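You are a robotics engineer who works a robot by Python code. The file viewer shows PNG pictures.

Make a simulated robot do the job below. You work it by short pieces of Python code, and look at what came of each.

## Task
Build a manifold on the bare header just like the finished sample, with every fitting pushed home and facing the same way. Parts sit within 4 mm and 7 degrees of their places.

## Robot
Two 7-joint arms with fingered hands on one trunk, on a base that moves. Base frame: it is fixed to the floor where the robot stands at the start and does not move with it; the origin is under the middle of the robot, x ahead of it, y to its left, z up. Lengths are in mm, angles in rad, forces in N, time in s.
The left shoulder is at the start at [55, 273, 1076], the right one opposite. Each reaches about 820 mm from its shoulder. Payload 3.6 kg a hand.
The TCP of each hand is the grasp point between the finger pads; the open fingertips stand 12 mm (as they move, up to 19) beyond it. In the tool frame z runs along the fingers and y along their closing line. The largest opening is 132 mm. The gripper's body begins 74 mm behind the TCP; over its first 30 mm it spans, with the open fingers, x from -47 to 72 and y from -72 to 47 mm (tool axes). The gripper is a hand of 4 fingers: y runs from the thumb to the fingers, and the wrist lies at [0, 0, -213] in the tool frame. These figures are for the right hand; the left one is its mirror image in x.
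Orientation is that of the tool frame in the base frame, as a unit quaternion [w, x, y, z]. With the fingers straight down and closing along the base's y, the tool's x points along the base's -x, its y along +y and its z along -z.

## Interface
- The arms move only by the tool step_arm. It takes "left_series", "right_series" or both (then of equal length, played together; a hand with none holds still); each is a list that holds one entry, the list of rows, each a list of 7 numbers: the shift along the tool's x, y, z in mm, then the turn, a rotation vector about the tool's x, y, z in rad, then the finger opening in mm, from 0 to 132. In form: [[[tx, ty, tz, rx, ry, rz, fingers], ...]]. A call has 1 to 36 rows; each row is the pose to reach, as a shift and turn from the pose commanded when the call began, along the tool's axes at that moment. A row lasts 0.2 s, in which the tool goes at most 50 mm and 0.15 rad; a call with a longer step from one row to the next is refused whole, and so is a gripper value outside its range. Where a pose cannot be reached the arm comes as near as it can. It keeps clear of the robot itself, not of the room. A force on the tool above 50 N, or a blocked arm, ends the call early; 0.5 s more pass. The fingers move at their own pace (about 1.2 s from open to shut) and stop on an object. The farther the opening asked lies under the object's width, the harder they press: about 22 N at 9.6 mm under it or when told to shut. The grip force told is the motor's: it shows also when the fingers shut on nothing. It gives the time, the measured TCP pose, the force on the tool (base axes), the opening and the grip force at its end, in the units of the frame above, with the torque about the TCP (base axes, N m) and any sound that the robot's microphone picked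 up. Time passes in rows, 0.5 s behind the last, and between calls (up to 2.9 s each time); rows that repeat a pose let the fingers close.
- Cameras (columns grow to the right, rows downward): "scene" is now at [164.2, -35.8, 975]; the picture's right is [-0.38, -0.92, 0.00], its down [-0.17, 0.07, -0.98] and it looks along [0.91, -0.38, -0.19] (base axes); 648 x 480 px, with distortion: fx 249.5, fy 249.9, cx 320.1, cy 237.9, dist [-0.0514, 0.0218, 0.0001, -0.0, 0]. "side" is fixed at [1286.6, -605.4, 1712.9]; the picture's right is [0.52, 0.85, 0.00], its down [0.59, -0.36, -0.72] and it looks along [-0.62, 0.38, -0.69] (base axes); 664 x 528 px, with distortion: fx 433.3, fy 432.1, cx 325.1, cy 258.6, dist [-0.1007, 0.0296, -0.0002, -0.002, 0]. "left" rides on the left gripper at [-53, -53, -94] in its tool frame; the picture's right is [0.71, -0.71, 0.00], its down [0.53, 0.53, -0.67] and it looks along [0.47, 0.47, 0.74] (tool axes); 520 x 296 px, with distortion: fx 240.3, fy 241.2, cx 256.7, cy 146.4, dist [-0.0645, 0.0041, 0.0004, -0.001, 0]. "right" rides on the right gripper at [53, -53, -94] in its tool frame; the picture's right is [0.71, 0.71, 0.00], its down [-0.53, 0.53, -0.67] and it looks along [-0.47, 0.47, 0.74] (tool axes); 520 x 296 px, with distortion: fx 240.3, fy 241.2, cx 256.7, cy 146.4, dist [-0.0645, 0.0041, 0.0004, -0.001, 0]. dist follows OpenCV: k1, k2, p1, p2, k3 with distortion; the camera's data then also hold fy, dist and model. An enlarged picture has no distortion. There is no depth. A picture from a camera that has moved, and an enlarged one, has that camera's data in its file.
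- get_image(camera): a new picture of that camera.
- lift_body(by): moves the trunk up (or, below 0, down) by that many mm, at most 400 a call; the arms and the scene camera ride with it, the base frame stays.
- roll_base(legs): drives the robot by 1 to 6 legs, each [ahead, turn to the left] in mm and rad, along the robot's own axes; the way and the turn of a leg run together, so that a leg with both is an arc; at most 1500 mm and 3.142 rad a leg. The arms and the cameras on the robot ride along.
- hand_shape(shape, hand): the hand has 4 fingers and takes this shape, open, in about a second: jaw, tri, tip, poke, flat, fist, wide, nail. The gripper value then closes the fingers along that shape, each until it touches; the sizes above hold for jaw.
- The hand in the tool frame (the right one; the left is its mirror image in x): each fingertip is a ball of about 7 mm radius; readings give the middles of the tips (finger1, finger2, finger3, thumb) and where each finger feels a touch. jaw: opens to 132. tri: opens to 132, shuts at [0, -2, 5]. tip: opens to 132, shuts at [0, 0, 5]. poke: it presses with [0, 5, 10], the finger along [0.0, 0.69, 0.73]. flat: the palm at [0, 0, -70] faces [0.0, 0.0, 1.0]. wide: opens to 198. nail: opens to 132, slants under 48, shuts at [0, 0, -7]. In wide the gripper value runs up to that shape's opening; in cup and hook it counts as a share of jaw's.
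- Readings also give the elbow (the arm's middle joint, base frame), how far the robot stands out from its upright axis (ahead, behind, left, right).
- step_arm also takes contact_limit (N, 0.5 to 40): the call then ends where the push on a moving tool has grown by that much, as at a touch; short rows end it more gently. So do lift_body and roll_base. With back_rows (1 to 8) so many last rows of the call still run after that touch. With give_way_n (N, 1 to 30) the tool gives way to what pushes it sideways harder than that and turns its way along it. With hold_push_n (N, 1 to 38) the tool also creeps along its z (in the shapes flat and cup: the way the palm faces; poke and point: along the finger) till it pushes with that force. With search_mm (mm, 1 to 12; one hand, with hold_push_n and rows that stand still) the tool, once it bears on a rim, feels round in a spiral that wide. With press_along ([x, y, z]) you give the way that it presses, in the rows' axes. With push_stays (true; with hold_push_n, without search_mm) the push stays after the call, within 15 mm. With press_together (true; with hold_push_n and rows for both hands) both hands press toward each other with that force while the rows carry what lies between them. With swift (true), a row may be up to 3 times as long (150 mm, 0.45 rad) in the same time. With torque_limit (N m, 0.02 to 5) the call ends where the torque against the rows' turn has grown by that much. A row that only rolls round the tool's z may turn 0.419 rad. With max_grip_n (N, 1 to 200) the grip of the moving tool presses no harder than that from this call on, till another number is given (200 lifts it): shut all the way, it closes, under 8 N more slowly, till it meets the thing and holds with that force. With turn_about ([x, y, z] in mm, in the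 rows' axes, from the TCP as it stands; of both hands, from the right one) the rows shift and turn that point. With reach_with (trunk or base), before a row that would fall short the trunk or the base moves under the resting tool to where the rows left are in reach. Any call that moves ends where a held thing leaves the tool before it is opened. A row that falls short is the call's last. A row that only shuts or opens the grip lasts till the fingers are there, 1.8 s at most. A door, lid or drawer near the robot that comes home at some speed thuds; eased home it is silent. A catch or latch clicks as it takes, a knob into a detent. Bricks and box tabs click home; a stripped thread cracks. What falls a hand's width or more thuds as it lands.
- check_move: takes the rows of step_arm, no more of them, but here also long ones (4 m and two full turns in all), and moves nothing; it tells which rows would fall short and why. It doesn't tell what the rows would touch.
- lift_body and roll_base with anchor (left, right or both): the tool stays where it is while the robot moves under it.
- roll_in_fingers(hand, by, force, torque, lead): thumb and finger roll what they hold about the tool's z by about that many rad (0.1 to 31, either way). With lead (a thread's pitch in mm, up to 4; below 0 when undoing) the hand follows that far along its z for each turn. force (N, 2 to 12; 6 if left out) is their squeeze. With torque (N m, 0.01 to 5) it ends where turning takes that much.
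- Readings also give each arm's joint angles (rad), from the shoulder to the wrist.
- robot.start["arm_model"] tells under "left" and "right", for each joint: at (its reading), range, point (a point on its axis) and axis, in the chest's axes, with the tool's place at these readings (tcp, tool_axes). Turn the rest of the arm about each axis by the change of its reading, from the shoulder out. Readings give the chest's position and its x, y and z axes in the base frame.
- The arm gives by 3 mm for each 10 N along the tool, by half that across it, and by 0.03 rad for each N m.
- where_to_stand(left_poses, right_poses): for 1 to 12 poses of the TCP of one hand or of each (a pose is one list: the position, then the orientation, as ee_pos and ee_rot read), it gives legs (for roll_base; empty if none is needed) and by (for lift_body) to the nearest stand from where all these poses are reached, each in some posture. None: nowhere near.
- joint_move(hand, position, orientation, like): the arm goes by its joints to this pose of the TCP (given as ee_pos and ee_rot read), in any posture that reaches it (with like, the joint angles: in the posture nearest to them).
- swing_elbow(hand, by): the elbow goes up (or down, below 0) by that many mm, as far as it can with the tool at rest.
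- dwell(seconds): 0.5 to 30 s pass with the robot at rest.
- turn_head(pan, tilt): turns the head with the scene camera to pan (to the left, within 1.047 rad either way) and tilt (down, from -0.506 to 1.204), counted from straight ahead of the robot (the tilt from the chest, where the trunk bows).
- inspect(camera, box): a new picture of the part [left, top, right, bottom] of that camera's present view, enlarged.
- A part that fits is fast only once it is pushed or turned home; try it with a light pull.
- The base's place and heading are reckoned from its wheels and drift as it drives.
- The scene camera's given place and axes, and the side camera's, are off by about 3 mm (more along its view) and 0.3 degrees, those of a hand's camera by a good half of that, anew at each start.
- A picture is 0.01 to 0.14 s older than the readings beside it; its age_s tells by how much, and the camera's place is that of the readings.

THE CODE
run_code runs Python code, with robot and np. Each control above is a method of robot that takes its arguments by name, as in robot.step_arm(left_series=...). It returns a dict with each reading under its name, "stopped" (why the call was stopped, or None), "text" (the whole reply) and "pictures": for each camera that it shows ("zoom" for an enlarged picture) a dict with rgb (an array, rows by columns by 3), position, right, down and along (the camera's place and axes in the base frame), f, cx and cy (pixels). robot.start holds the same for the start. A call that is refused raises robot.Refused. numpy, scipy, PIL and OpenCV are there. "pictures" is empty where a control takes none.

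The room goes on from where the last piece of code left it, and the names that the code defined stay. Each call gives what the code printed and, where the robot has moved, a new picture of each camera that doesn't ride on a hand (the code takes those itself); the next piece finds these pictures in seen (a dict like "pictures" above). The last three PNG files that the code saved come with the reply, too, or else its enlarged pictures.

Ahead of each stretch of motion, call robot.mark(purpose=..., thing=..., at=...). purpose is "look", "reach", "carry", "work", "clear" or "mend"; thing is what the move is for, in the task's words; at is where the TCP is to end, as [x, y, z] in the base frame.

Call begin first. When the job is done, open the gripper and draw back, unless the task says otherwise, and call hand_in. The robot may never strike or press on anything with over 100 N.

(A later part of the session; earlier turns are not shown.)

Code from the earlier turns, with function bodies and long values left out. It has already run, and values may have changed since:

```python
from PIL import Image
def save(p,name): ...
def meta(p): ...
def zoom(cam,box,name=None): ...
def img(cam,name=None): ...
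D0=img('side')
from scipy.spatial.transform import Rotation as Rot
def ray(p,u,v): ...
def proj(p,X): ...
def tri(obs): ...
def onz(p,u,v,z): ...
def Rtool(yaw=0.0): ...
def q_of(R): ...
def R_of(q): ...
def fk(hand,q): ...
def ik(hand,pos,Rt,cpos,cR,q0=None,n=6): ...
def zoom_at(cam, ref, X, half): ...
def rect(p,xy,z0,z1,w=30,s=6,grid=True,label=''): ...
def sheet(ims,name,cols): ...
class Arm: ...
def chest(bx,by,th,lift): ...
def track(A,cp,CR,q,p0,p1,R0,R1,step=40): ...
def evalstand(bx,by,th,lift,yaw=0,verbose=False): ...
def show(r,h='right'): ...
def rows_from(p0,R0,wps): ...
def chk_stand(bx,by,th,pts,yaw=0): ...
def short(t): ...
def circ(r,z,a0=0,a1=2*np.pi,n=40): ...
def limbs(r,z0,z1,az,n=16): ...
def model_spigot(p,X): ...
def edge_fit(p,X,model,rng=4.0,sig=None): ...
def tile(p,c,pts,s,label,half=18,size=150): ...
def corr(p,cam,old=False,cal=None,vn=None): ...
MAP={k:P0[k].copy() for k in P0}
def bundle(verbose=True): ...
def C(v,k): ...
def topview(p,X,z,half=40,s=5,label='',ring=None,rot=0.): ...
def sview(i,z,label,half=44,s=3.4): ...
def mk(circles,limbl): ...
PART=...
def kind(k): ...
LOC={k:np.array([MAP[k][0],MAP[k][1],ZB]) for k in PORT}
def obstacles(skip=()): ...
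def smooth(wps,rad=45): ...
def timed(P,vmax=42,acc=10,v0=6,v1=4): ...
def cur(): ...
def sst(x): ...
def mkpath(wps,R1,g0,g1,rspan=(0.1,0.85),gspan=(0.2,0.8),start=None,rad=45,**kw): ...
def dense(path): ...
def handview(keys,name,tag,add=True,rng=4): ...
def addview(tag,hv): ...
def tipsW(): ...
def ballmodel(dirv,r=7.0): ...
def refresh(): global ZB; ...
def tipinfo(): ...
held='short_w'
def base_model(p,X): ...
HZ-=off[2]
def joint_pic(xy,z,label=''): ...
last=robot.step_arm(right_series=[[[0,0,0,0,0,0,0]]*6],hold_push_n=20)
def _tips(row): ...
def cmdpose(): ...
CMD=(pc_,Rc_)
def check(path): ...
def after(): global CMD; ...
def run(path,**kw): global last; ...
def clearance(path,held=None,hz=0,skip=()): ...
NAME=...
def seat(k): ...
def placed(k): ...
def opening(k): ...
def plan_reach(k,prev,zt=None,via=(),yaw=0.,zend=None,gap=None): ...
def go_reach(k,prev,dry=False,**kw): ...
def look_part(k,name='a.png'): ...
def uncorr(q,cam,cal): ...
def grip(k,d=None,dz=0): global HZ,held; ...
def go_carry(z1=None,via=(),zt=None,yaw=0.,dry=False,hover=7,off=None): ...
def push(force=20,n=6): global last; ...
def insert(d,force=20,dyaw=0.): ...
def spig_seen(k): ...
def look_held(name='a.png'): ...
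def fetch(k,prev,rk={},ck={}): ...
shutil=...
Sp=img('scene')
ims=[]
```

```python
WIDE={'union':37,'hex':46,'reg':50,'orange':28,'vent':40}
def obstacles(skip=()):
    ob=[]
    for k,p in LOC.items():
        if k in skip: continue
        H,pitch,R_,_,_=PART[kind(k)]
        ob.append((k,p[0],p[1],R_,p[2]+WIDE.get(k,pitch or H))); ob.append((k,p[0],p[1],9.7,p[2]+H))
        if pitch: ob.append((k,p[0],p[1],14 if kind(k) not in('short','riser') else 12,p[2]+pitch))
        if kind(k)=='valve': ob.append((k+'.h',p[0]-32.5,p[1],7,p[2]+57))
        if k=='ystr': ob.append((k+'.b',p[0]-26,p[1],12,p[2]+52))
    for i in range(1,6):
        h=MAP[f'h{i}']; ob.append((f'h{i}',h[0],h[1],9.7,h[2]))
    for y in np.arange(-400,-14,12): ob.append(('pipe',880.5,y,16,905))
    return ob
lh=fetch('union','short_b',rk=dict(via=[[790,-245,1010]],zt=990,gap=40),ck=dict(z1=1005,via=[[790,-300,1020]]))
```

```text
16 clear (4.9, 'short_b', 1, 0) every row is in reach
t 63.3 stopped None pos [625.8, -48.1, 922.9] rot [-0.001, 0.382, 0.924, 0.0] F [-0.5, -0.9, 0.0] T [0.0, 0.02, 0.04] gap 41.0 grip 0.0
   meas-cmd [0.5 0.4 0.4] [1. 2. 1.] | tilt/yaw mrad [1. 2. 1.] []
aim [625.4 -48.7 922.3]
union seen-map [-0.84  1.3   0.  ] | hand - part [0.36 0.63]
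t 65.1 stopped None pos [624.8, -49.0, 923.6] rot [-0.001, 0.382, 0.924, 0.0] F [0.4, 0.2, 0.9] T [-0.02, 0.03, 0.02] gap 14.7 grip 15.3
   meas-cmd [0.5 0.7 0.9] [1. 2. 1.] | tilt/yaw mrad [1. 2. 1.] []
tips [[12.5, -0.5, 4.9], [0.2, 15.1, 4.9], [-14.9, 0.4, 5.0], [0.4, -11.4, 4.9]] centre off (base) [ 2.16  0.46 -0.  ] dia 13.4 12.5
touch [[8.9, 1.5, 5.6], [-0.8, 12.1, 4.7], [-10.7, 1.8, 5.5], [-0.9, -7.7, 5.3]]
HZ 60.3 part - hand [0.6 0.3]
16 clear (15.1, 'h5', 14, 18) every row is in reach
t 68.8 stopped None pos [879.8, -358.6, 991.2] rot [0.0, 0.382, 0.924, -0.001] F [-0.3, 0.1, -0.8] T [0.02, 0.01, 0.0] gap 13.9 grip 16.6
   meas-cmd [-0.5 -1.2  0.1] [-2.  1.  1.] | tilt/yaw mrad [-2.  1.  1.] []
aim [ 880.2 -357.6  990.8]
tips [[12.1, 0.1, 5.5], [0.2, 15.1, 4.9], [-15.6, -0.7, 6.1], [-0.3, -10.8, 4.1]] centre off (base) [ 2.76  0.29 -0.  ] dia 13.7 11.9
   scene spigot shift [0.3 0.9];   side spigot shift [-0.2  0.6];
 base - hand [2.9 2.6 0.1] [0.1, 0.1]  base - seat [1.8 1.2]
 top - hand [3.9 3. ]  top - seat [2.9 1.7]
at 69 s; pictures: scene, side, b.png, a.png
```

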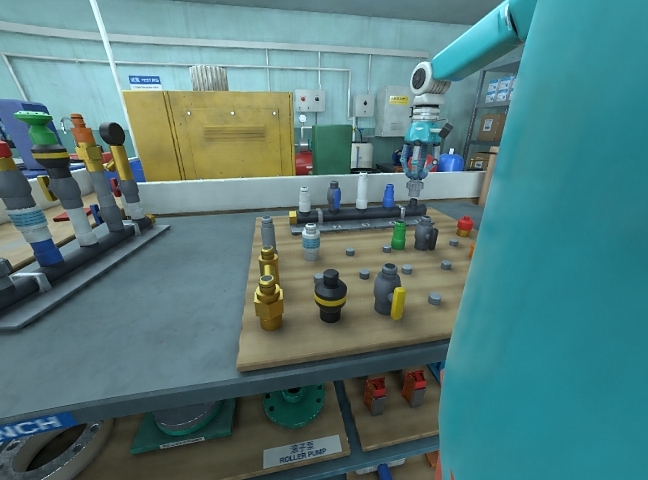

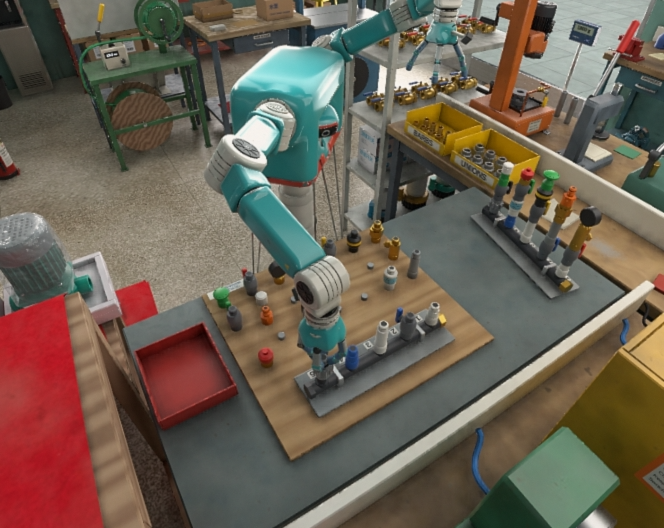

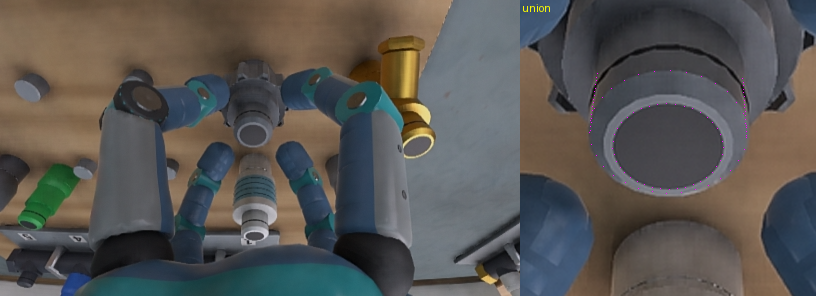

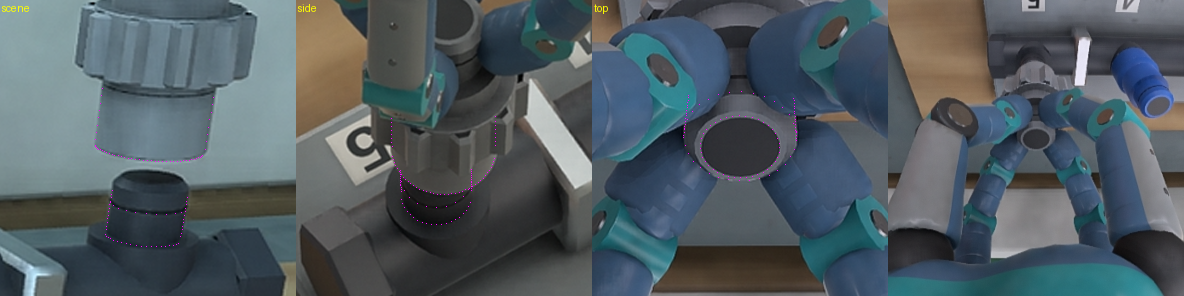

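```python
def yaw_pic(hs,name='b.png',X=None):
    X=lh['base'] if X is None else X; Rp=img('right'); ims=[]
    for hh in hs:
        p=corr(zoom_at('right',corr(Rp,'right'),X+[-15,0,hh],75),'right'); ims.append(topview(p,X,X[2]+hh-1.0,half=45,s=5,label=f'hand h={hh}'))
        p=corr(zoom_at('side',D0,X+[0,0,hh],44),'side'); ims.append(topview(p,X,X[2]+hh-1.0,half=45,s=5,label=f'side h={hh}'))
    sheet(ims,name,len(ims))
yaw_pic([37])
```

```text
at 69 s; pictures: b.png
```

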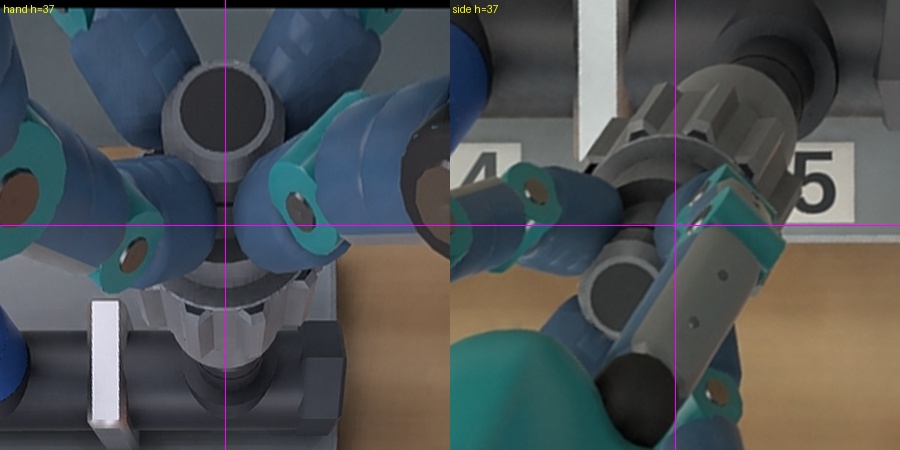

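```python
ok=insert([-1.9,-1.2]); print(ok, last['right_joint angles'])
```

```text
t 70.5 stopped None pos [879.5, -358.5, 968.7] rot [0.0, 0.382, 0.924, -0.001] F [0.1, 0.3, 0.0] T [0.02, 0.03, 0.03] gap 13.3 grip 15.6
   meas-cmd [ 1.   0.1 -1.3] [-2.  1.  1.] | tilt/yaw mrad [-2.  1.  1.] []
above home by 0.9
t 72.0 stopped None pos [878.8, -359.3, 965.4] rot [0.005, 0.383, 0.924, 0.004] F [-2.7, -2.0, 18.8] T [0.01, -0.03, 0.02] gap 14.4 grip 22.3
   meas-cmd [ 0.1 -1.  10.4] [  4. -12.  -0.] | tilt/yaw mrad [  4. -12.  -0.] ['heard: snap']
tips [[11.2, -0.2, 3.9], [0.2, 15.1, 4.9], [-15.6, -0.3, 3.9], [-0.3, -11.1, 4.3]] centre off (base) [ 2.97 -0.14  0.04] dia 12.8 12.2
hand over seat [-2.  -2.  57.9] HZ 60.3
True [1.288, 1.799, -1.885, 1.091, 2.152, -1.173, -0.628]
at 72 s; pictures: scene, side, a.png
```

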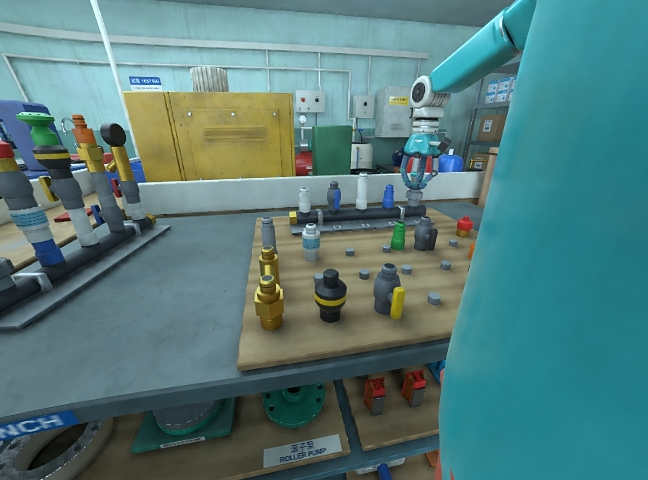

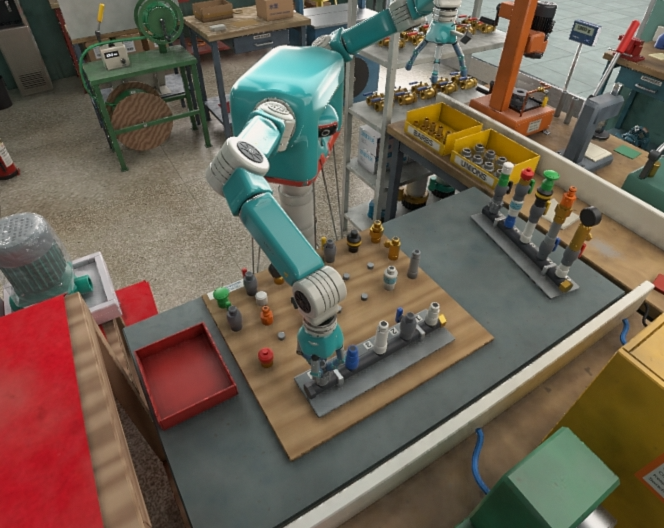

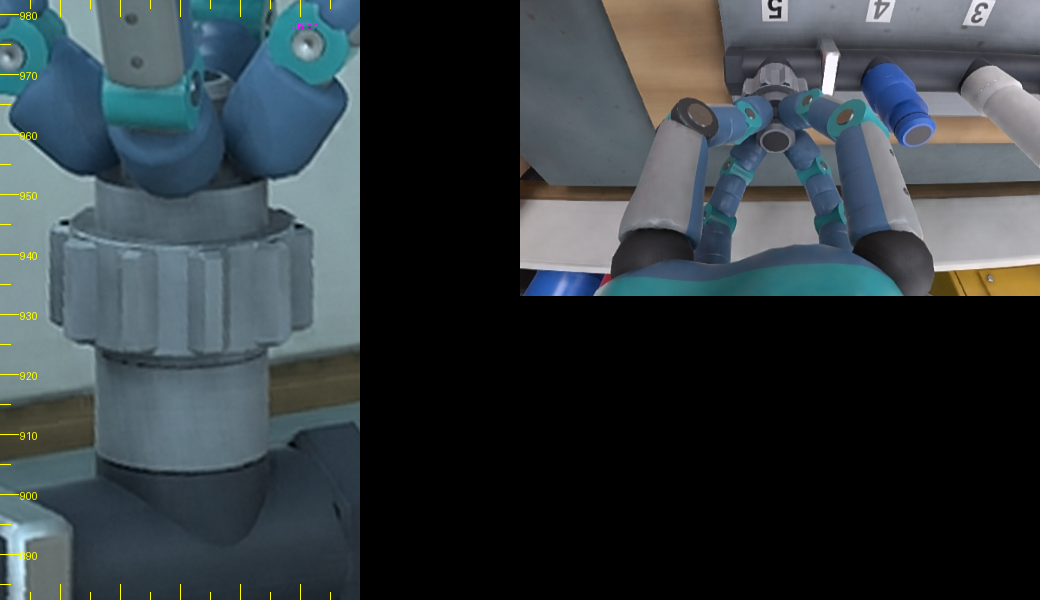

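```python
OFF=np.array([0.0,0.4,0])
lh=fetch('v_black','union',rk=dict(zt=995),ck=dict(z1=1000))
if lh: yaw_pic([57],'c.png')
```

```text
12 clear (2.9, 'short_g', 9, 5) every row is in reach
NOT RUN
at 72 s; pictures: scene, side
```

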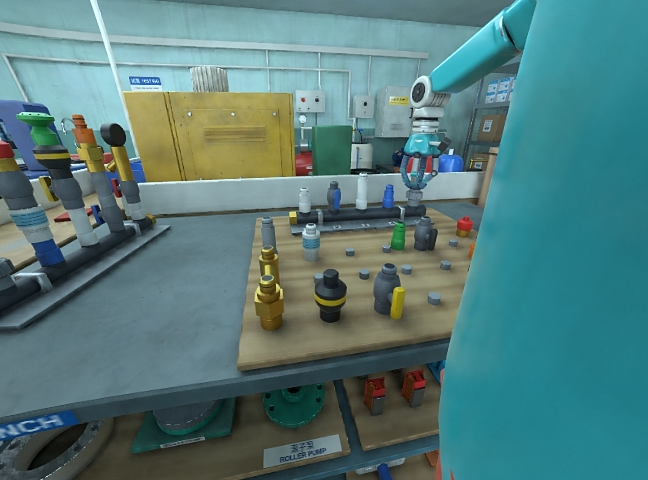

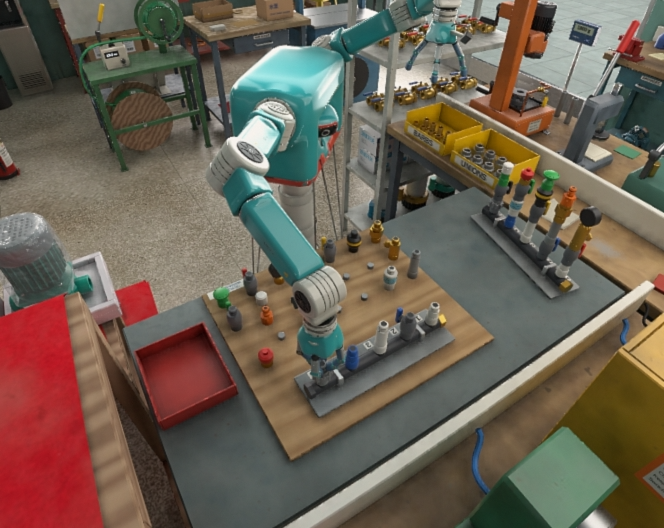

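```python
WIDE.update({'short_g':24,'riser_g':24,'riser_w':24,'short_w':24,'short_b':24})
lh=fetch('v_black','union',rk=dict(zt=995,gap=50),ck=dict(z1=1000))
if lh: yaw_pic([57],'c.png')
```

```text
12 clear (4.0, 'union', 0, 4) every row is in reach
t 75.7 stopped None pos [711.0, -288.7, 906.7] rot [0.001, 0.383, 0.924, 0.001] F [-0.7, -0.1, -0.5] T [0.0, 0.0, -0.04] gap 49.4 grip 0.0
   meas-cmd [ 0.3 -0.5  1.4] [ 1. -2. -0.] | tilt/yaw mrad [ 1. -3. -0.] []
aim [ 711.  -288.   905.3]
v_black seen-map [ 1.43 -0.13  0.  ] | hand - part [ 0.04 -0.73]
t 77.1 stopped None pos [711.3, -288.6, 906.8] rot [0.001, 0.383, 0.924, 0.001] F [-0.8, 0.6, -0.3] T [0.0, 0.0, 0.0] gap 38.1 grip 21.6
   meas-cmd [ 0.5 -0.8  1.4] [ 1. -2. -0.] | tilt/yaw mrad [ 1. -3. -0.] []
tips [[21.1, 0.6, 2.7], [-0.2, 20.1, 2.9], [-20.8, -0.1, 3.7], [0.0, -22.3, 3.1]] centre off (base) [-0.88 -0.67 -0.  ] dia 27.9 28.4
touch [[17.8, 0.4, 2.3], [-0.6, 16.9, 2.8], [-18.6, 0.3, 2.9], [0.0, -18.6, 3.2]]
HZ 43.5 part - hand [-0.3  0.6]
11 clear (8.4, 'short_g', 0, 5) every row is in reach
t 79.8 stopped None pos [881.4, -356.8, 1020.1] rot [0.001, 0.382, 0.924, -0.001] F [-0.1, -0.6, -0.4] T [0.0, 0.01, -0.06] gap 38.1 grip 22.1
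   meas-cmd [0.2 1.  0. ] [-3. -1.  1.] | tilt/yaw mrad [-3. -1.  1.] []
aim [ 881.2 -357.9 1020. ]
tips [[21.1, 0.6, 2.7], [-0.2, 20.1, 2.9], [-20.8, -0.1, 3.7], [0.0, -22.3, 3.1]] centre off (base) [-0.88 -0.67  0.  ] dia 27.9 28.4
   scene spigot shift [0.1 0.5];   side spigot shift [-0.3  0.4];
 base - hand [0.8 0.6 2.2] [0.2, 0.2]  base - seat [1.4 1. ]
 top - hand [-1.5  0.8]  top - seat [-0.9  1.3]
at 80 s; pictures: scene, side, b.png, a.png, c.png
```

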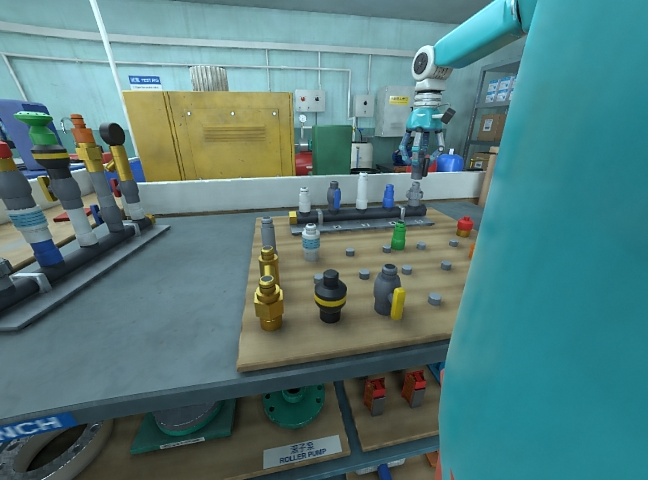

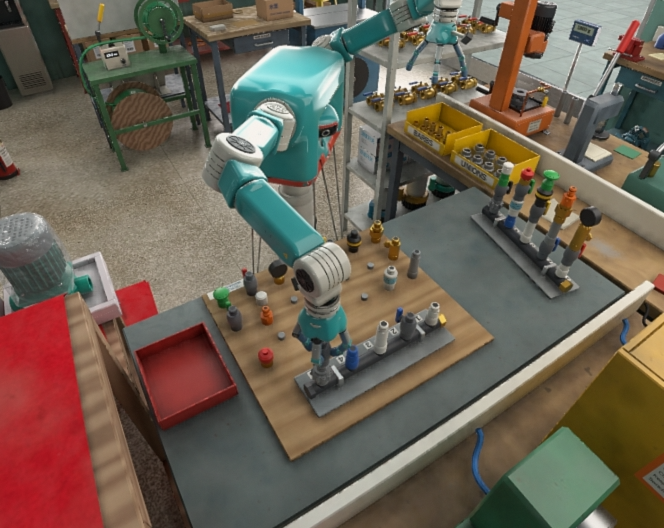

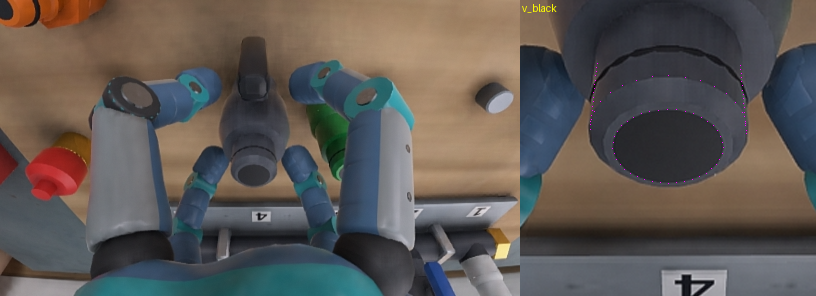

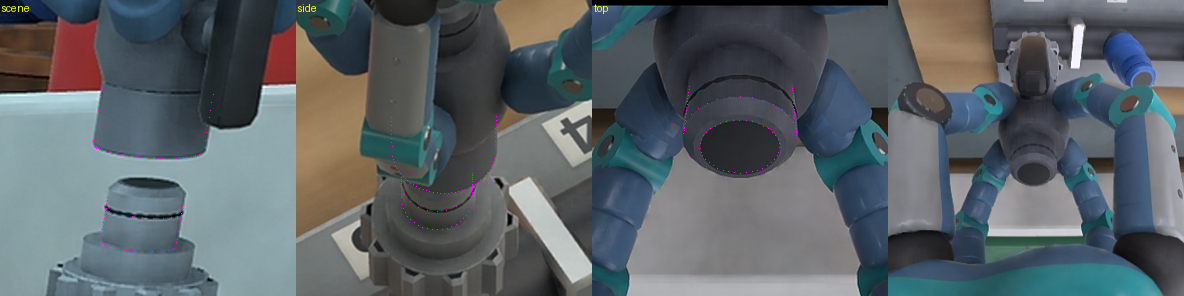

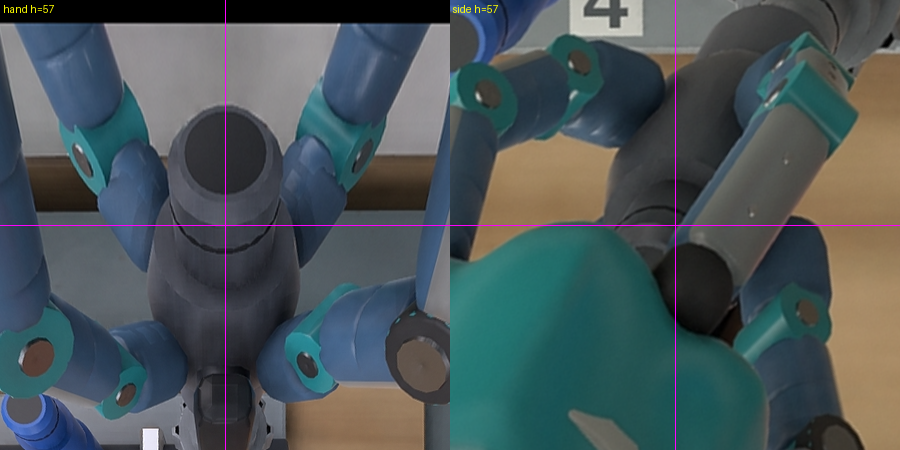

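```python
ok=insert([-0.9,-1.1])
if ok:
    shutil.copy('a.png','c.png')
    lh=fetch('filter','v_black',rk=dict(via=[[790,-250,1050]],zt=995),ck=dict(z1=990,via=[[805,-240,1040]]))
```

```text
t 81.4 stopped None pos [880.8, -358.4, 1001.1] rot [0.003, 0.382, 0.924, 0.001] F [0.8, 0.3, 4.3] T [0.01, -0.03, 0.0] gap 38.1 grip 21.7
   meas-cmd [0.6 0.7 2. ] [-0. -6.  1.] | tilt/yaw mrad [-0. -6.  1.] []
above home by 4.1
t 82.9 stopped None pos [880.7, -357.8, 995.3] rot [0.004, 0.383, 0.924, 0.004] F [2.2, 0.5, 17.7] T [0.04, 0.0, 0.03] gap 38.6 grip 21.5
   meas-cmd [ 0.5  1.4 10. ] [  4. -11.  -0.] | tilt/yaw mrad [  4. -10.  -0.] ['heard: snap']
tips [[21.1, 0.6, 2.7], [-0.2, 20.1, 2.9], [-20.8, -0.1, 3.7], [0.0, -22.3, 3.1]] centre off (base) [-0.88 -0.67 -0.01] dia 27.9 28.4
hand over seat [-0.1 -0.5 41.8] HZ 43.5
17 clear (6.7, 'v_black', 0, 4) every row is in reach
t 87.5 stopped None pos [710.1, -48.8, 904.4] rot [0.002, 0.383, 0.924, 0.0] F [-0.3, 0.7, 0.5] T [-0.02, 0.01, 0.0] gap 52.9 grip 0.0
   meas-cmd [-0.2 -0.7  0.4] [-1. -3. -0.] | tilt/yaw mrad [-2. -4. -0.] []
aim [710.4 -48.4 904.3]
filter seen-map [-1.14  0.47  0.  ] | hand - part [-0.29 -0.45]
t 89.2 stopped None pos [710.4, -48.3, 904.9] rot [0.002, 0.383, 0.924, 0.0] F [1.0, -0.1, 0.3] T [0.0, 0.01, 0.0] gap 36.7 grip 22.4
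   meas-cmd [-0.6  0.1  0.6] [-1. -3. -0.] | tilt/yaw mrad [-2. -4. -0.] []
tips [[22.1, -1.1, 4.1], [0.5, 18.8, 5.1], [-22.3, -0.2, 3.9], [0.3, -24.8, 5.0]] centre off (base) [-2.05 -2.19 -0.  ] dia 30.4 29.6
touch [[16.2, 0.4, 4.5], [-0.2, 13.5, 4.9], [-16.8, 0.0, 4.5], [0.1, -20.1, 4.3]]
HZ 41.6 part - hand [-0.  -0.1]
14 clear (14.8, 'short_b', 12, 18) every row is in reach
t 92.4 stopped None pos [880.3, -283.7, 1014.3] rot [0.001, 0.382, 0.924, -0.001] F [0.2, 0.5, 0.1] T [-0.05, 0.0, -0.01] gap 35.2 grip 22.2
   meas-cmd [-0.5 -1.4  0.4] [-3. -1.  1.] | tilt/yaw mrad [-3. -1.  1.] []
aim [ 880.8 -282.3 1014. ]
tips [[19.6, -1.1, 3.5], [0.6, 17.4, 3.8], [-20.7, 0.6, 2.6], [0.6, -23.0, 3.5]] centre off (base) [-1.59 -2.37  0.  ] dia 26.3 26.4
   scene spigot shift [0.4 0.5];   side spigot shift [-0.3  0.5];
 base - hand [0.4 0.8 0.8] [0.1, 0.1]  base - seat [-0.  -0.6]
 top - hand [-3.4 -2.2]  top - seat [-3.9 -3.5]
at 92 s; pictures: scene, side, c.png, b.png, a.png
```

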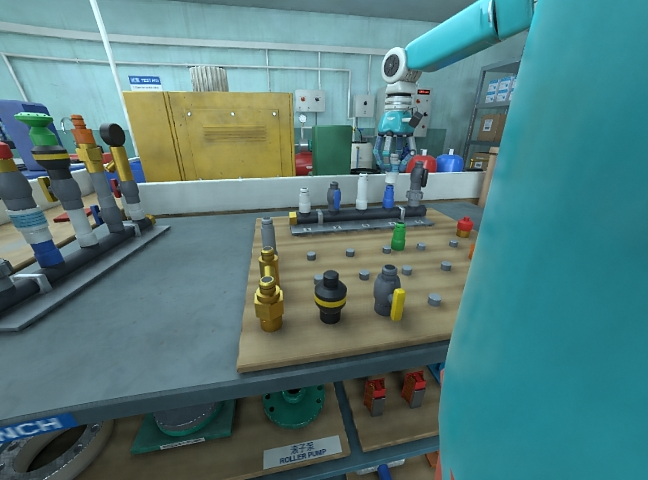

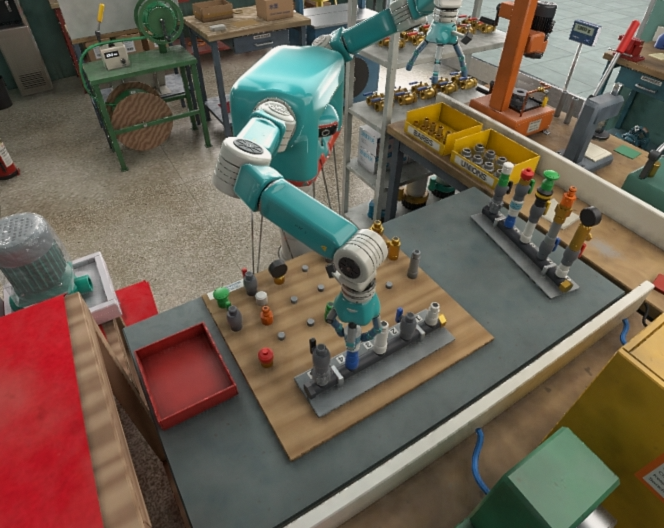

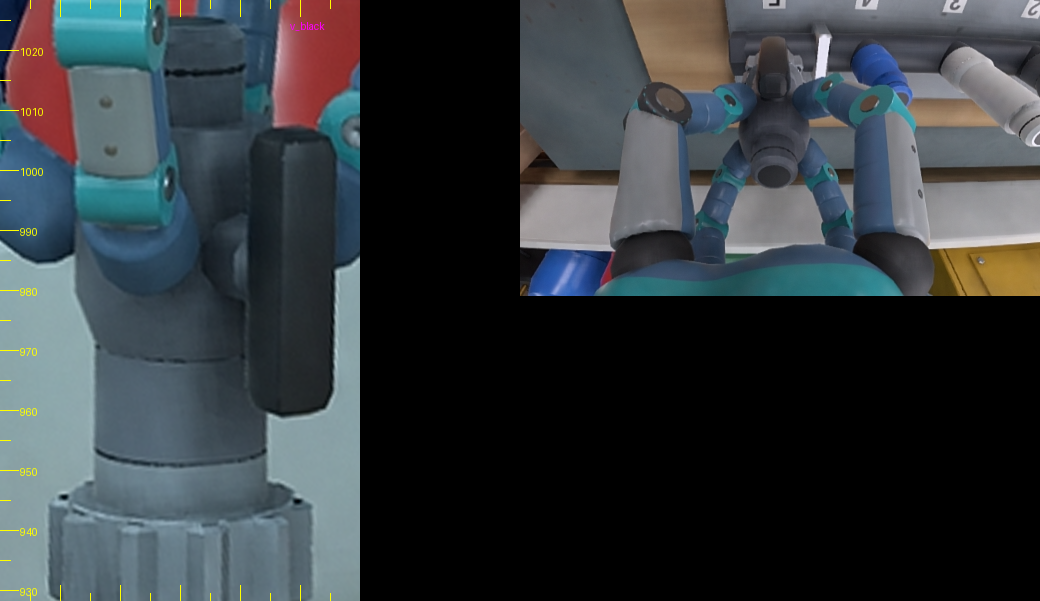

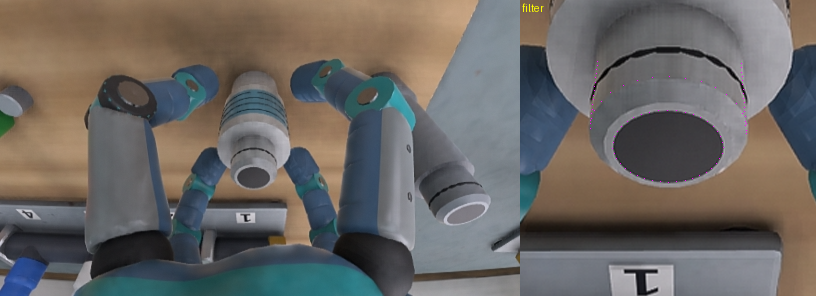

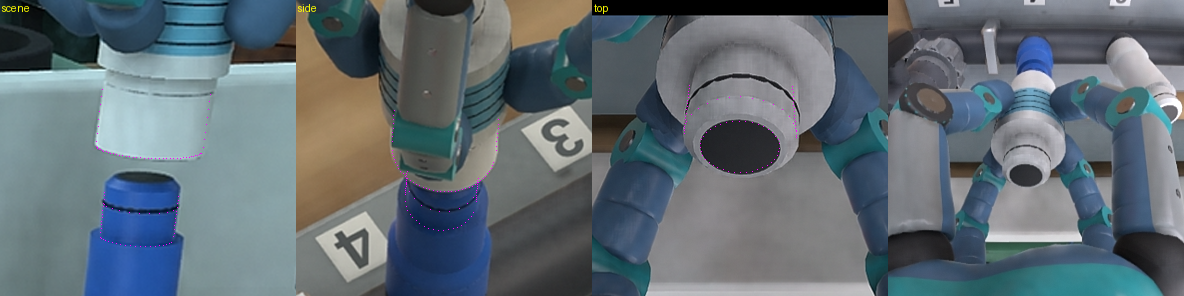

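```python
def push(force=20,n=7):
    global last
    robot.mark(purpose='work',thing=NAME[held],at=[float(v) for v in cur()[0]])
    al=CMD[1].T@np.array([0,0,-1.]); kw={} if al[2]>0.9998 else {'press_along':[float(v) for v in al]}
    last=robot.step_arm(right_series=[[[0,0,0,0,0,0,0]]*n],hold_push_n=force,**kw); show(last); after(); tipinfo()
    s=seat(held); print('hand over seat',(cur()[0]-s).round(1),'HZ',round(HZ,1)); ok='snap' in last['text']
    sheet([joint_pic(s,s[2],held).resize((240,400)),Image.fromarray(img('right')['rgb'])],'c.png',2)
    if ok: placed(held)
    return ok
def insert(d,force=20,dyaw=0.,lean=(0,0)):
    k=held; s=seat(k); H=PART[kind(k)][0]; w=np.array([lean[1],-lean[0],0])/H
    xy=CMD[0][:2]+np.array(d)+np.cross(w,[0,0,HZ])[:2]; zh=s[2]+HZ-1.0; z0=CMD[0][2]
    R=Rot.from_euler('z',dyaw).as_matrix()@Rot.from_rotvec(w).as_matrix()@CMD[1]
    zs=[z0-2,zh+18.5]+list(np.linspace(zh+15,zh+3,4))
    run([(np.array([*xy,z]),R,0) for z in zs],contact_limit=8)
    left=cur()[0][2]-(s[2]+HZ); print('above home by',round(left,1))
    if left>7: print('NOT PUSHED'); return False
    return push(force,7)
ok=insert([0.2,0.8],lean=(-3.0,-2.8))
if ok: lh=fetch('riser_g','filter',rk=dict(via=[[790,-200,1060]],zt=1010),ck=dict(z1=1000,via=[[810,-100,1062]]))
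```

```text
t 94.0 stopped None pos [882.8, -279.3, 993.3] rot [-0.01, 0.382, 0.924, -0.028] F [-0.9, -0.9, 0.8] T [-0.03, 0.02, -0.01] gap 35.2 grip 21.6
   meas-cmd [0.1 0.6 0.5] [-4. -2.  2.] | tilt/yaw mrad [-44.  40.   1.] []
above home by 2.3
t 95.5 stopped None pos [882.4, -279.9, 987.9] rot [-0.009, 0.383, 0.923, -0.024] F [0.9, -2.4, 19.0] T [-0.06, -0.03, 0.01] gap 35.7 grip 21.8
   meas-cmd [-0.6  0.1 10.1] [ 2. -7. -1.] | tilt/yaw mrad [-37.  35.  -1.] ['heard: snap']
tips [[19.5, -0.3, 2.2], [0.4, 16.7, 2.9], [-20.7, 0.6, 2.6], [0.6, -23.0, 3.5]] centre off (base) [-1.8  -2.65  0.16] dia 26.2 25.7
hand over seat [ 1.6  2.5 38.5] HZ 41.6
18 clear (4.7, 'filter', 1, 12) every row is in reach
t 100.3 stopped None pos [709.0, 31.7, 911.0] rot [0.001, 0.383, 0.924, 0.0] F [-0.2, 0.3, 0.2] T [-0.01, -0.02, 0.0] gap 42.7 grip 0.0
   meas-cmd [-0.8 -0.   0.1] [-1. -2. -0.] | tilt/yaw mrad [-1. -2. -0.] []
aim [710.2  31.5 910.3]
riser_g seen-map [-0.34  0.46  0.  ] | hand - part [-1.17  0.16]
t 102.0 stopped None pos [710.6, 32.0, 910.0] rot [0.001, 0.383, 0.924, 0.0] F [0.2, -0.2, -0.4] T [-0.01, 0.0, 0.0] gap 22.2 grip 22.3
   meas-cmd [-0.5  0.7 -1.1] [-1. -2. -0.] | tilt/yaw mrad [-1. -2. -0.] []
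tips [[17.3, -0.1, 3.8], [-0.2, 15.2, 4.4], [-15.0, -0.5, 4.8], [0.3, -16.1, 3.5]] centre off (base) [-1.13  0.5  -0.  ] dia 18.3 17.3
touch [[13.5, -0.2, 3.6], [0.4, 12.5, 4.1], [-10.8, 0.2, 4.5], [-0.2, -13.1, 3.4]]
HZ 46.7 part - hand [-0.4 -0.5]
13 clear (14.6, 'v_blue', 11, 18) every row is in reach
t 105.1 stopped None pos [880.0, -132.5, 1032.2] rot [0.001, 0.383, 0.924, 0.001] F [0.5, 0.0, -1.4] T [-0.02, 0.0, 0.0] gap 22.1 grip 21.7
   meas-cmd [-0.9 -0.5  0.3] [ 1. -3. -0.] | tilt/yaw mrad [ 1. -3. -0.] []
aim [ 880.8 -132.1 1032. ]
tips [[17.3, -0.1, 3.8], [-0.2, 15.2, 4.4], [-15.0, -0.5, 4.8], [0.3, -16.1, 3.5]] centre off (base) [-1.13  0.5  -0.  ] dia 18.3 17.3
   scene spigot shift [0.2 0.7];   side spigot shift [0.  0.7];
 base - hand [ 0.9  1.8 -0.7] [0.0, 0.0]  base - seat [0.6 1.9]
 top - hand [-0.5  2.9]  top - seat [-0.9  3. ]
at 105 s; pictures: scene, side, c.png, b.png, a.png
```

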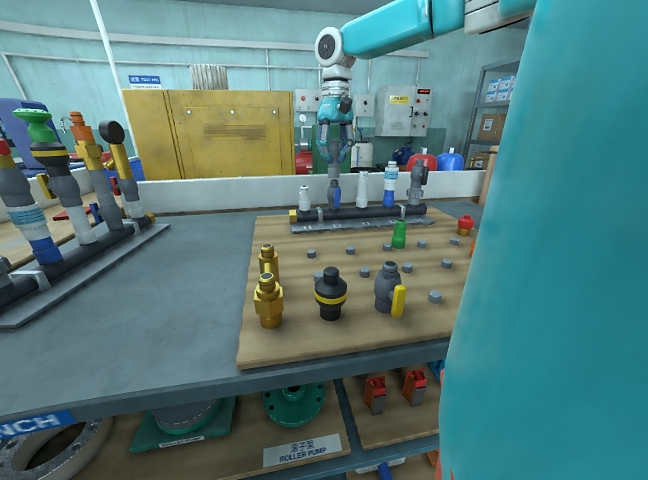

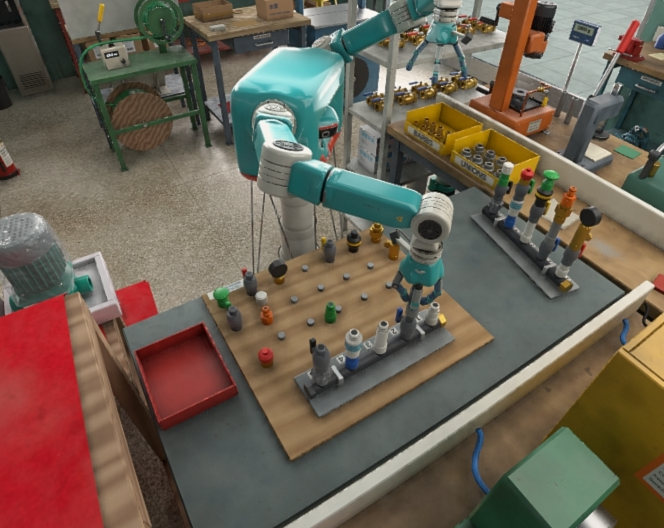

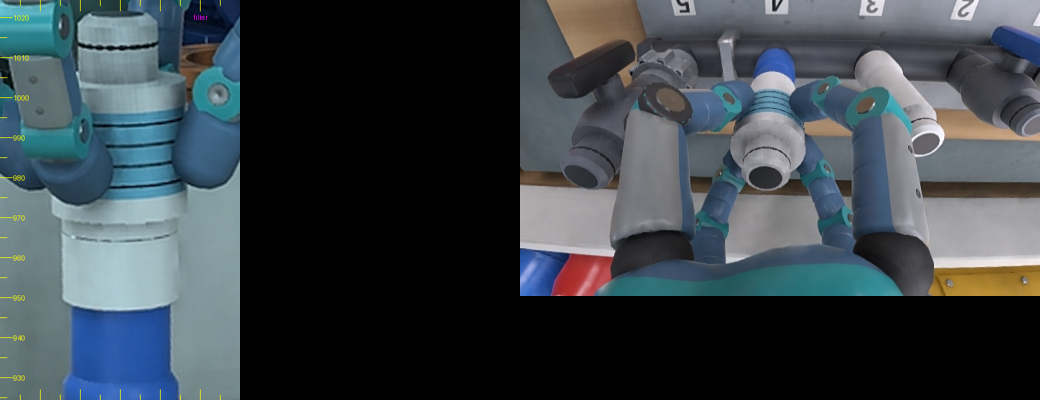

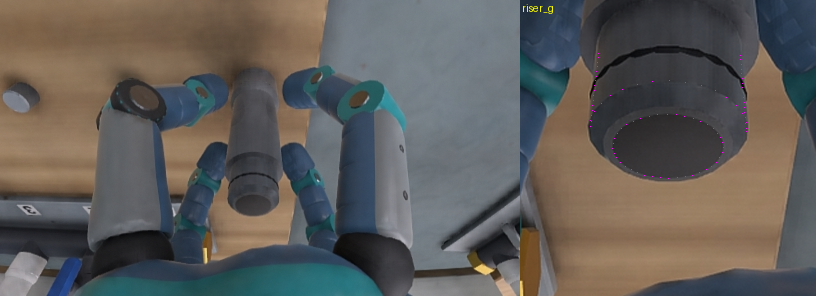

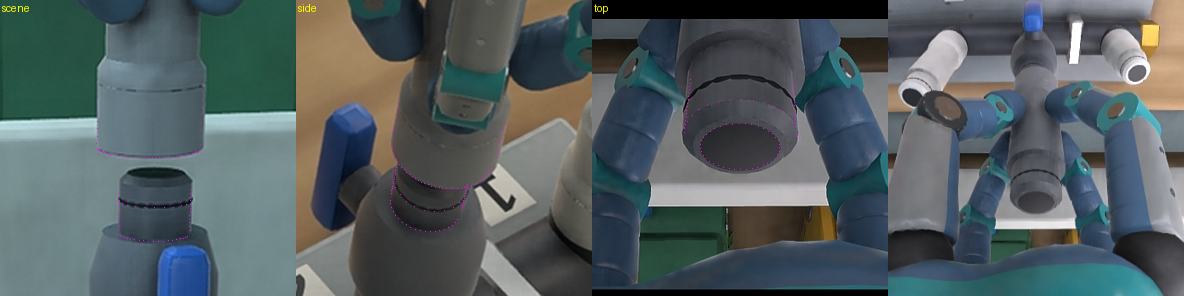

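```python
ok=insert([-0.4,-1.9]); print(last['right_joint angles'])
def trip(k,dl=0,dx=0):
    L=LOC[k]; s=seat(k); hz=PART[kind(k)][4]+5; D=np.array([-dx,0,dl])
    pts=[[CMD[0][0],CMD[0][1],1110+dl],[L[0]+40,L[1],1010],[L[0],L[1],L[2]+PART[kind(k)][0]+35],[L[0],L[1],L[2]+hz],[L[0],L[1],L[2]+hz+45],[L[0]+60,L[1],1000],[820,s[1],s[2]+hz+50],[s[0],s[1],s[2]+hz+35],[s[0],s[1],s[2]+hz-10]]
    return short(check([(np.array(p)-D,Rtool(0),50) for p in pts]))
for k in ('v_red','v_yellow','ystr','hex','reg','v_green','short_g','gauge','orange','rose','vent','cap'):
    print(k,[trip(k,dl,3 if dl else 0) for dl in (0,100,160)])
```

```text
t 106.8 stopped None pos [881.4, -134.2, 1010.1] rot [0.001, 0.383, 0.924, 0.0] F [0.3, -1.0, 0.6] T [-0.01, -0.02, -0.02] gap 22.1 grip 22.2
   meas-cmd [ 0.8 -0.2 -1. ] [-1. -2. -0.] | tilt/yaw mrad [-1. -2. -0.] []
above home by 1.1
t 108.3 stopped None pos [880.0, -134.1, 1006.4] rot [0.004, 0.384, 0.923, 0.005] F [1.1, -1.4, 19.4] T [-0.07, 0.07, -0.01] gap 23.0 grip 22.0
   meas-cmd [-0.6 -0.   9.4] [  6. -11.  -3.] | tilt/yaw mrad [  6. -11.  -3.] ['heard: snap']
tips [[16.4, 0.3, 3.2], [-0.2, 15.2, 4.4], [-15.0, -0.5, 4.8], [0.3, -16.1, 3.5]] centre off (base) [-0.81  0.18 -0.01] dia 17.4 17.3
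hand over seat [-0.4 -1.5 44.1] HZ 46.7
[1.424, 1.538, -1.599, 1.244, 1.881, -1.374, -0.059]
v_red ['ok', 'ok', 'ok']
v_yellow ['3, 4, 5:joint 1, 4 at its end :27.0', '3:joint 4, 6 at its end :10.0', 'ok']
ystr ['ok', 'ok', 'ok']
hex ['ok', 'ok', 'ok']
reg ['3:joint 4, 6 at its end :6.0', 'ok', 'ok']
v_green ['ok', 'ok', 'ok']
short_g ['ok', 'ok', 'ok']
gauge ['3, 4, 5, 8, 9:joint 1, 4 at its end :37.0', 'ok', 'ok']
orange ['ok', 'ok', 'ok']
rose ['ok', 'ok', 'ok']
vent ['ok', 'ok', 'ok']
cap ['ok', 'ok', 'ok']
at 108 s; pictures: scene, side, c.png
```

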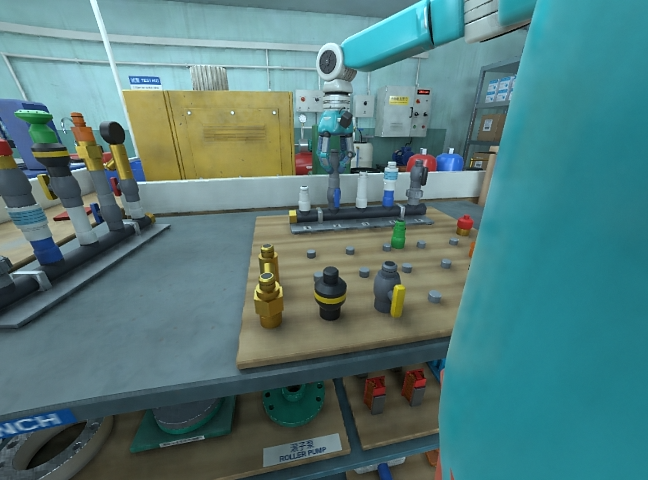

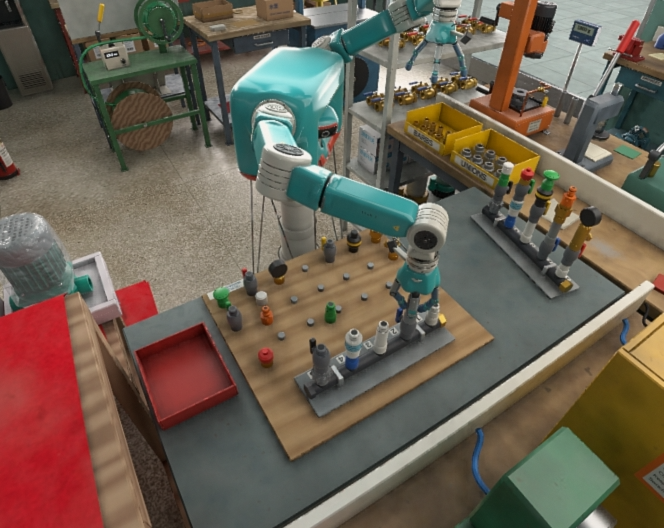

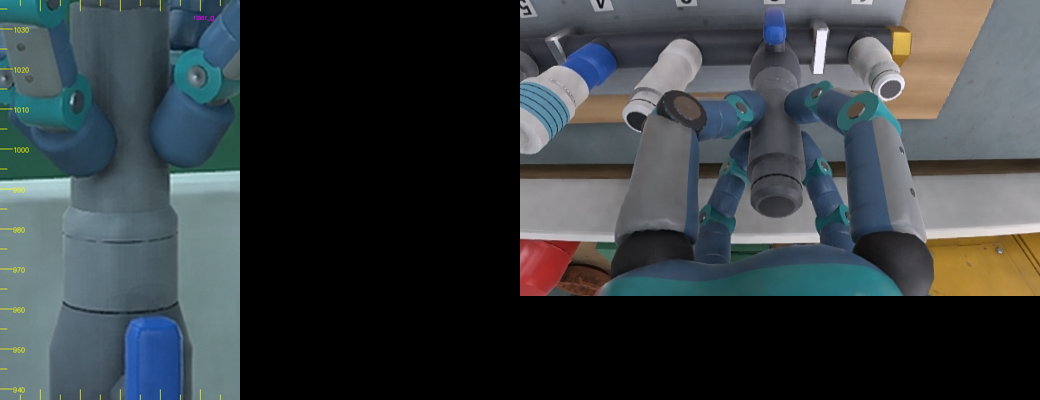

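```python
lh=fetch('v_red','riser_g',rk=dict(via=[[790,-190,1085]],zt=975,gap=50),ck=dict(z1=985,via=[[800,-75,1040]]))
if lh: yaw_pic([57],'c.png')
print(last['right_joint angles'])
```

```text
19 clear (4.2, 'cap', 16, 4) right hand would fall short: row 14, 15, 16, 17, 18 (row 14: joint 2 at its end (1 is at the shoulder); short by 26.0 mm and 0.0 rad; another posture of the arm reaches the last pose; with reach_with the robot looks for a place from which the rows are in reach)
NOT RUN
[1.424, 1.538, -1.599, 1.244, 1.881, -1.374, -0.059]
at 108 s; pictures: scene, side
```

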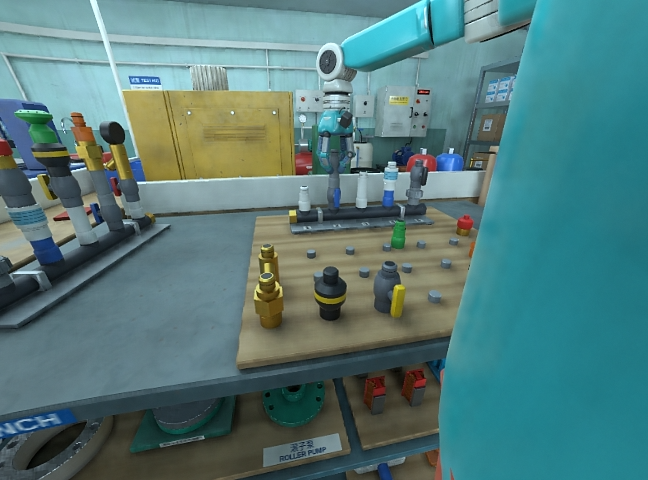

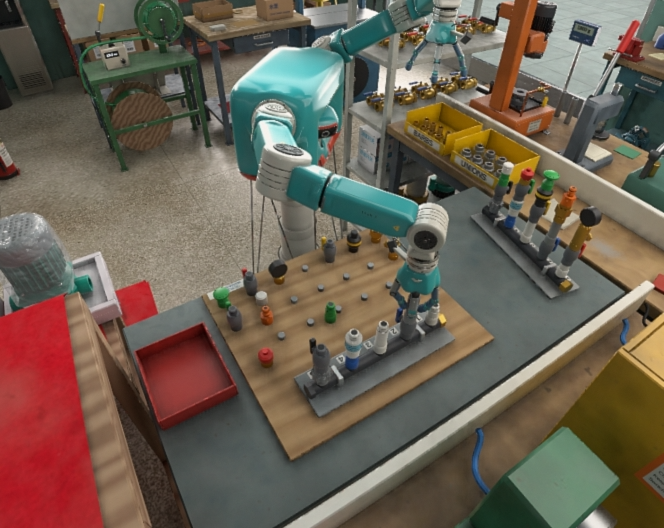

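```python
lh=fetch('short_g','riser_g',rk=dict(via=[[810,-178,1085]],zt=990),ck=dict(z1=1000,via=[[795,-345,1090]]))
```

```text
14 clear (6.5, 'short_g', 11, 0) every row is in reach
t 112.4 stopped None pos [723.6, -238.9, 899.0] rot [0.0, 0.382, 0.924, -0.001] F [-0.5, 0.8, 0.3] T [-0.02, 0.04, 0.04] gap 42.1 grip 0.1
   meas-cmd [-0.1 -0.2  1.1] [-2.  1.  1.] | tilt/yaw mrad [-2.  1.  1.] []
aim [ 723.5 -238.9  898.3]
short_g seen-map [0.59 0.89 0.  ] | hand - part [ 0.1  -0.03]
t 113.6 stopped None pos [723.7, -238.9, 899.4] rot [0.001, 0.382, 0.924, 0.0] F [-0.5, -0.5, -0.1] T [0.0, 0.03, -0.02] gap 30.5 grip 22.0
   meas-cmd [0.4 0.1 1.3] [-1. -2.  1.] | tilt/yaw mrad [-1. -2.  1.] []
tips [[15.9, -0.5, 1.9], [-0.2, 14.1, 1.1], [-16.2, 0.0, 2.2], [-0.4, -18.4, 3.1]] centre off (base) [-1.41 -1.63 -0.  ] dia 18.1 18.5
touch [[12.0, -0.8, 2.2], [-0.5, 9.5, 2.0], [-12.1, 0.3, 2.1], [0.5, -13.9, 3.6]]
HZ 36.1 part - hand [-0.2  0. ]
13 clear (14.6, 'v_black', 11, 18) every row is in reach
t 116.7 stopped None pos [880.8, -358.1, 1067.9] rot [0.001, 0.382, 0.924, 0.0] F [0.8, 0.0, -0.7] T [0.01, 0.0, 0.02] gap 30.5 grip 22.0
   meas-cmd [-0.3 -0.7  0.3] [-1. -2.  1.] | tilt/yaw mrad [-1. -2.  1.] []
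aim [ 881.  -357.3 1067.6]
tips [[15.9, -0.5, 1.9], [-0.2, 14.1, 1.1], [-16.2, 0.0, 2.2], [-0.4, -18.4, 3.1]] centre off (base) [-1.41 -1.63 -0.  ] dia 18.1 18.5
   scene spigot shift [0.6 0.7];   side spigot shift [-0.2 -0.7];
 base - hand [-0.2  2.2  2. ] [0.0, 0.0]  base - seat [-0.2  1.3]
 top - hand [-1.7  0.6]  top - seat [-1.7 -0.2]
at 117 s; pictures: scene, side, b.png, a.png
```

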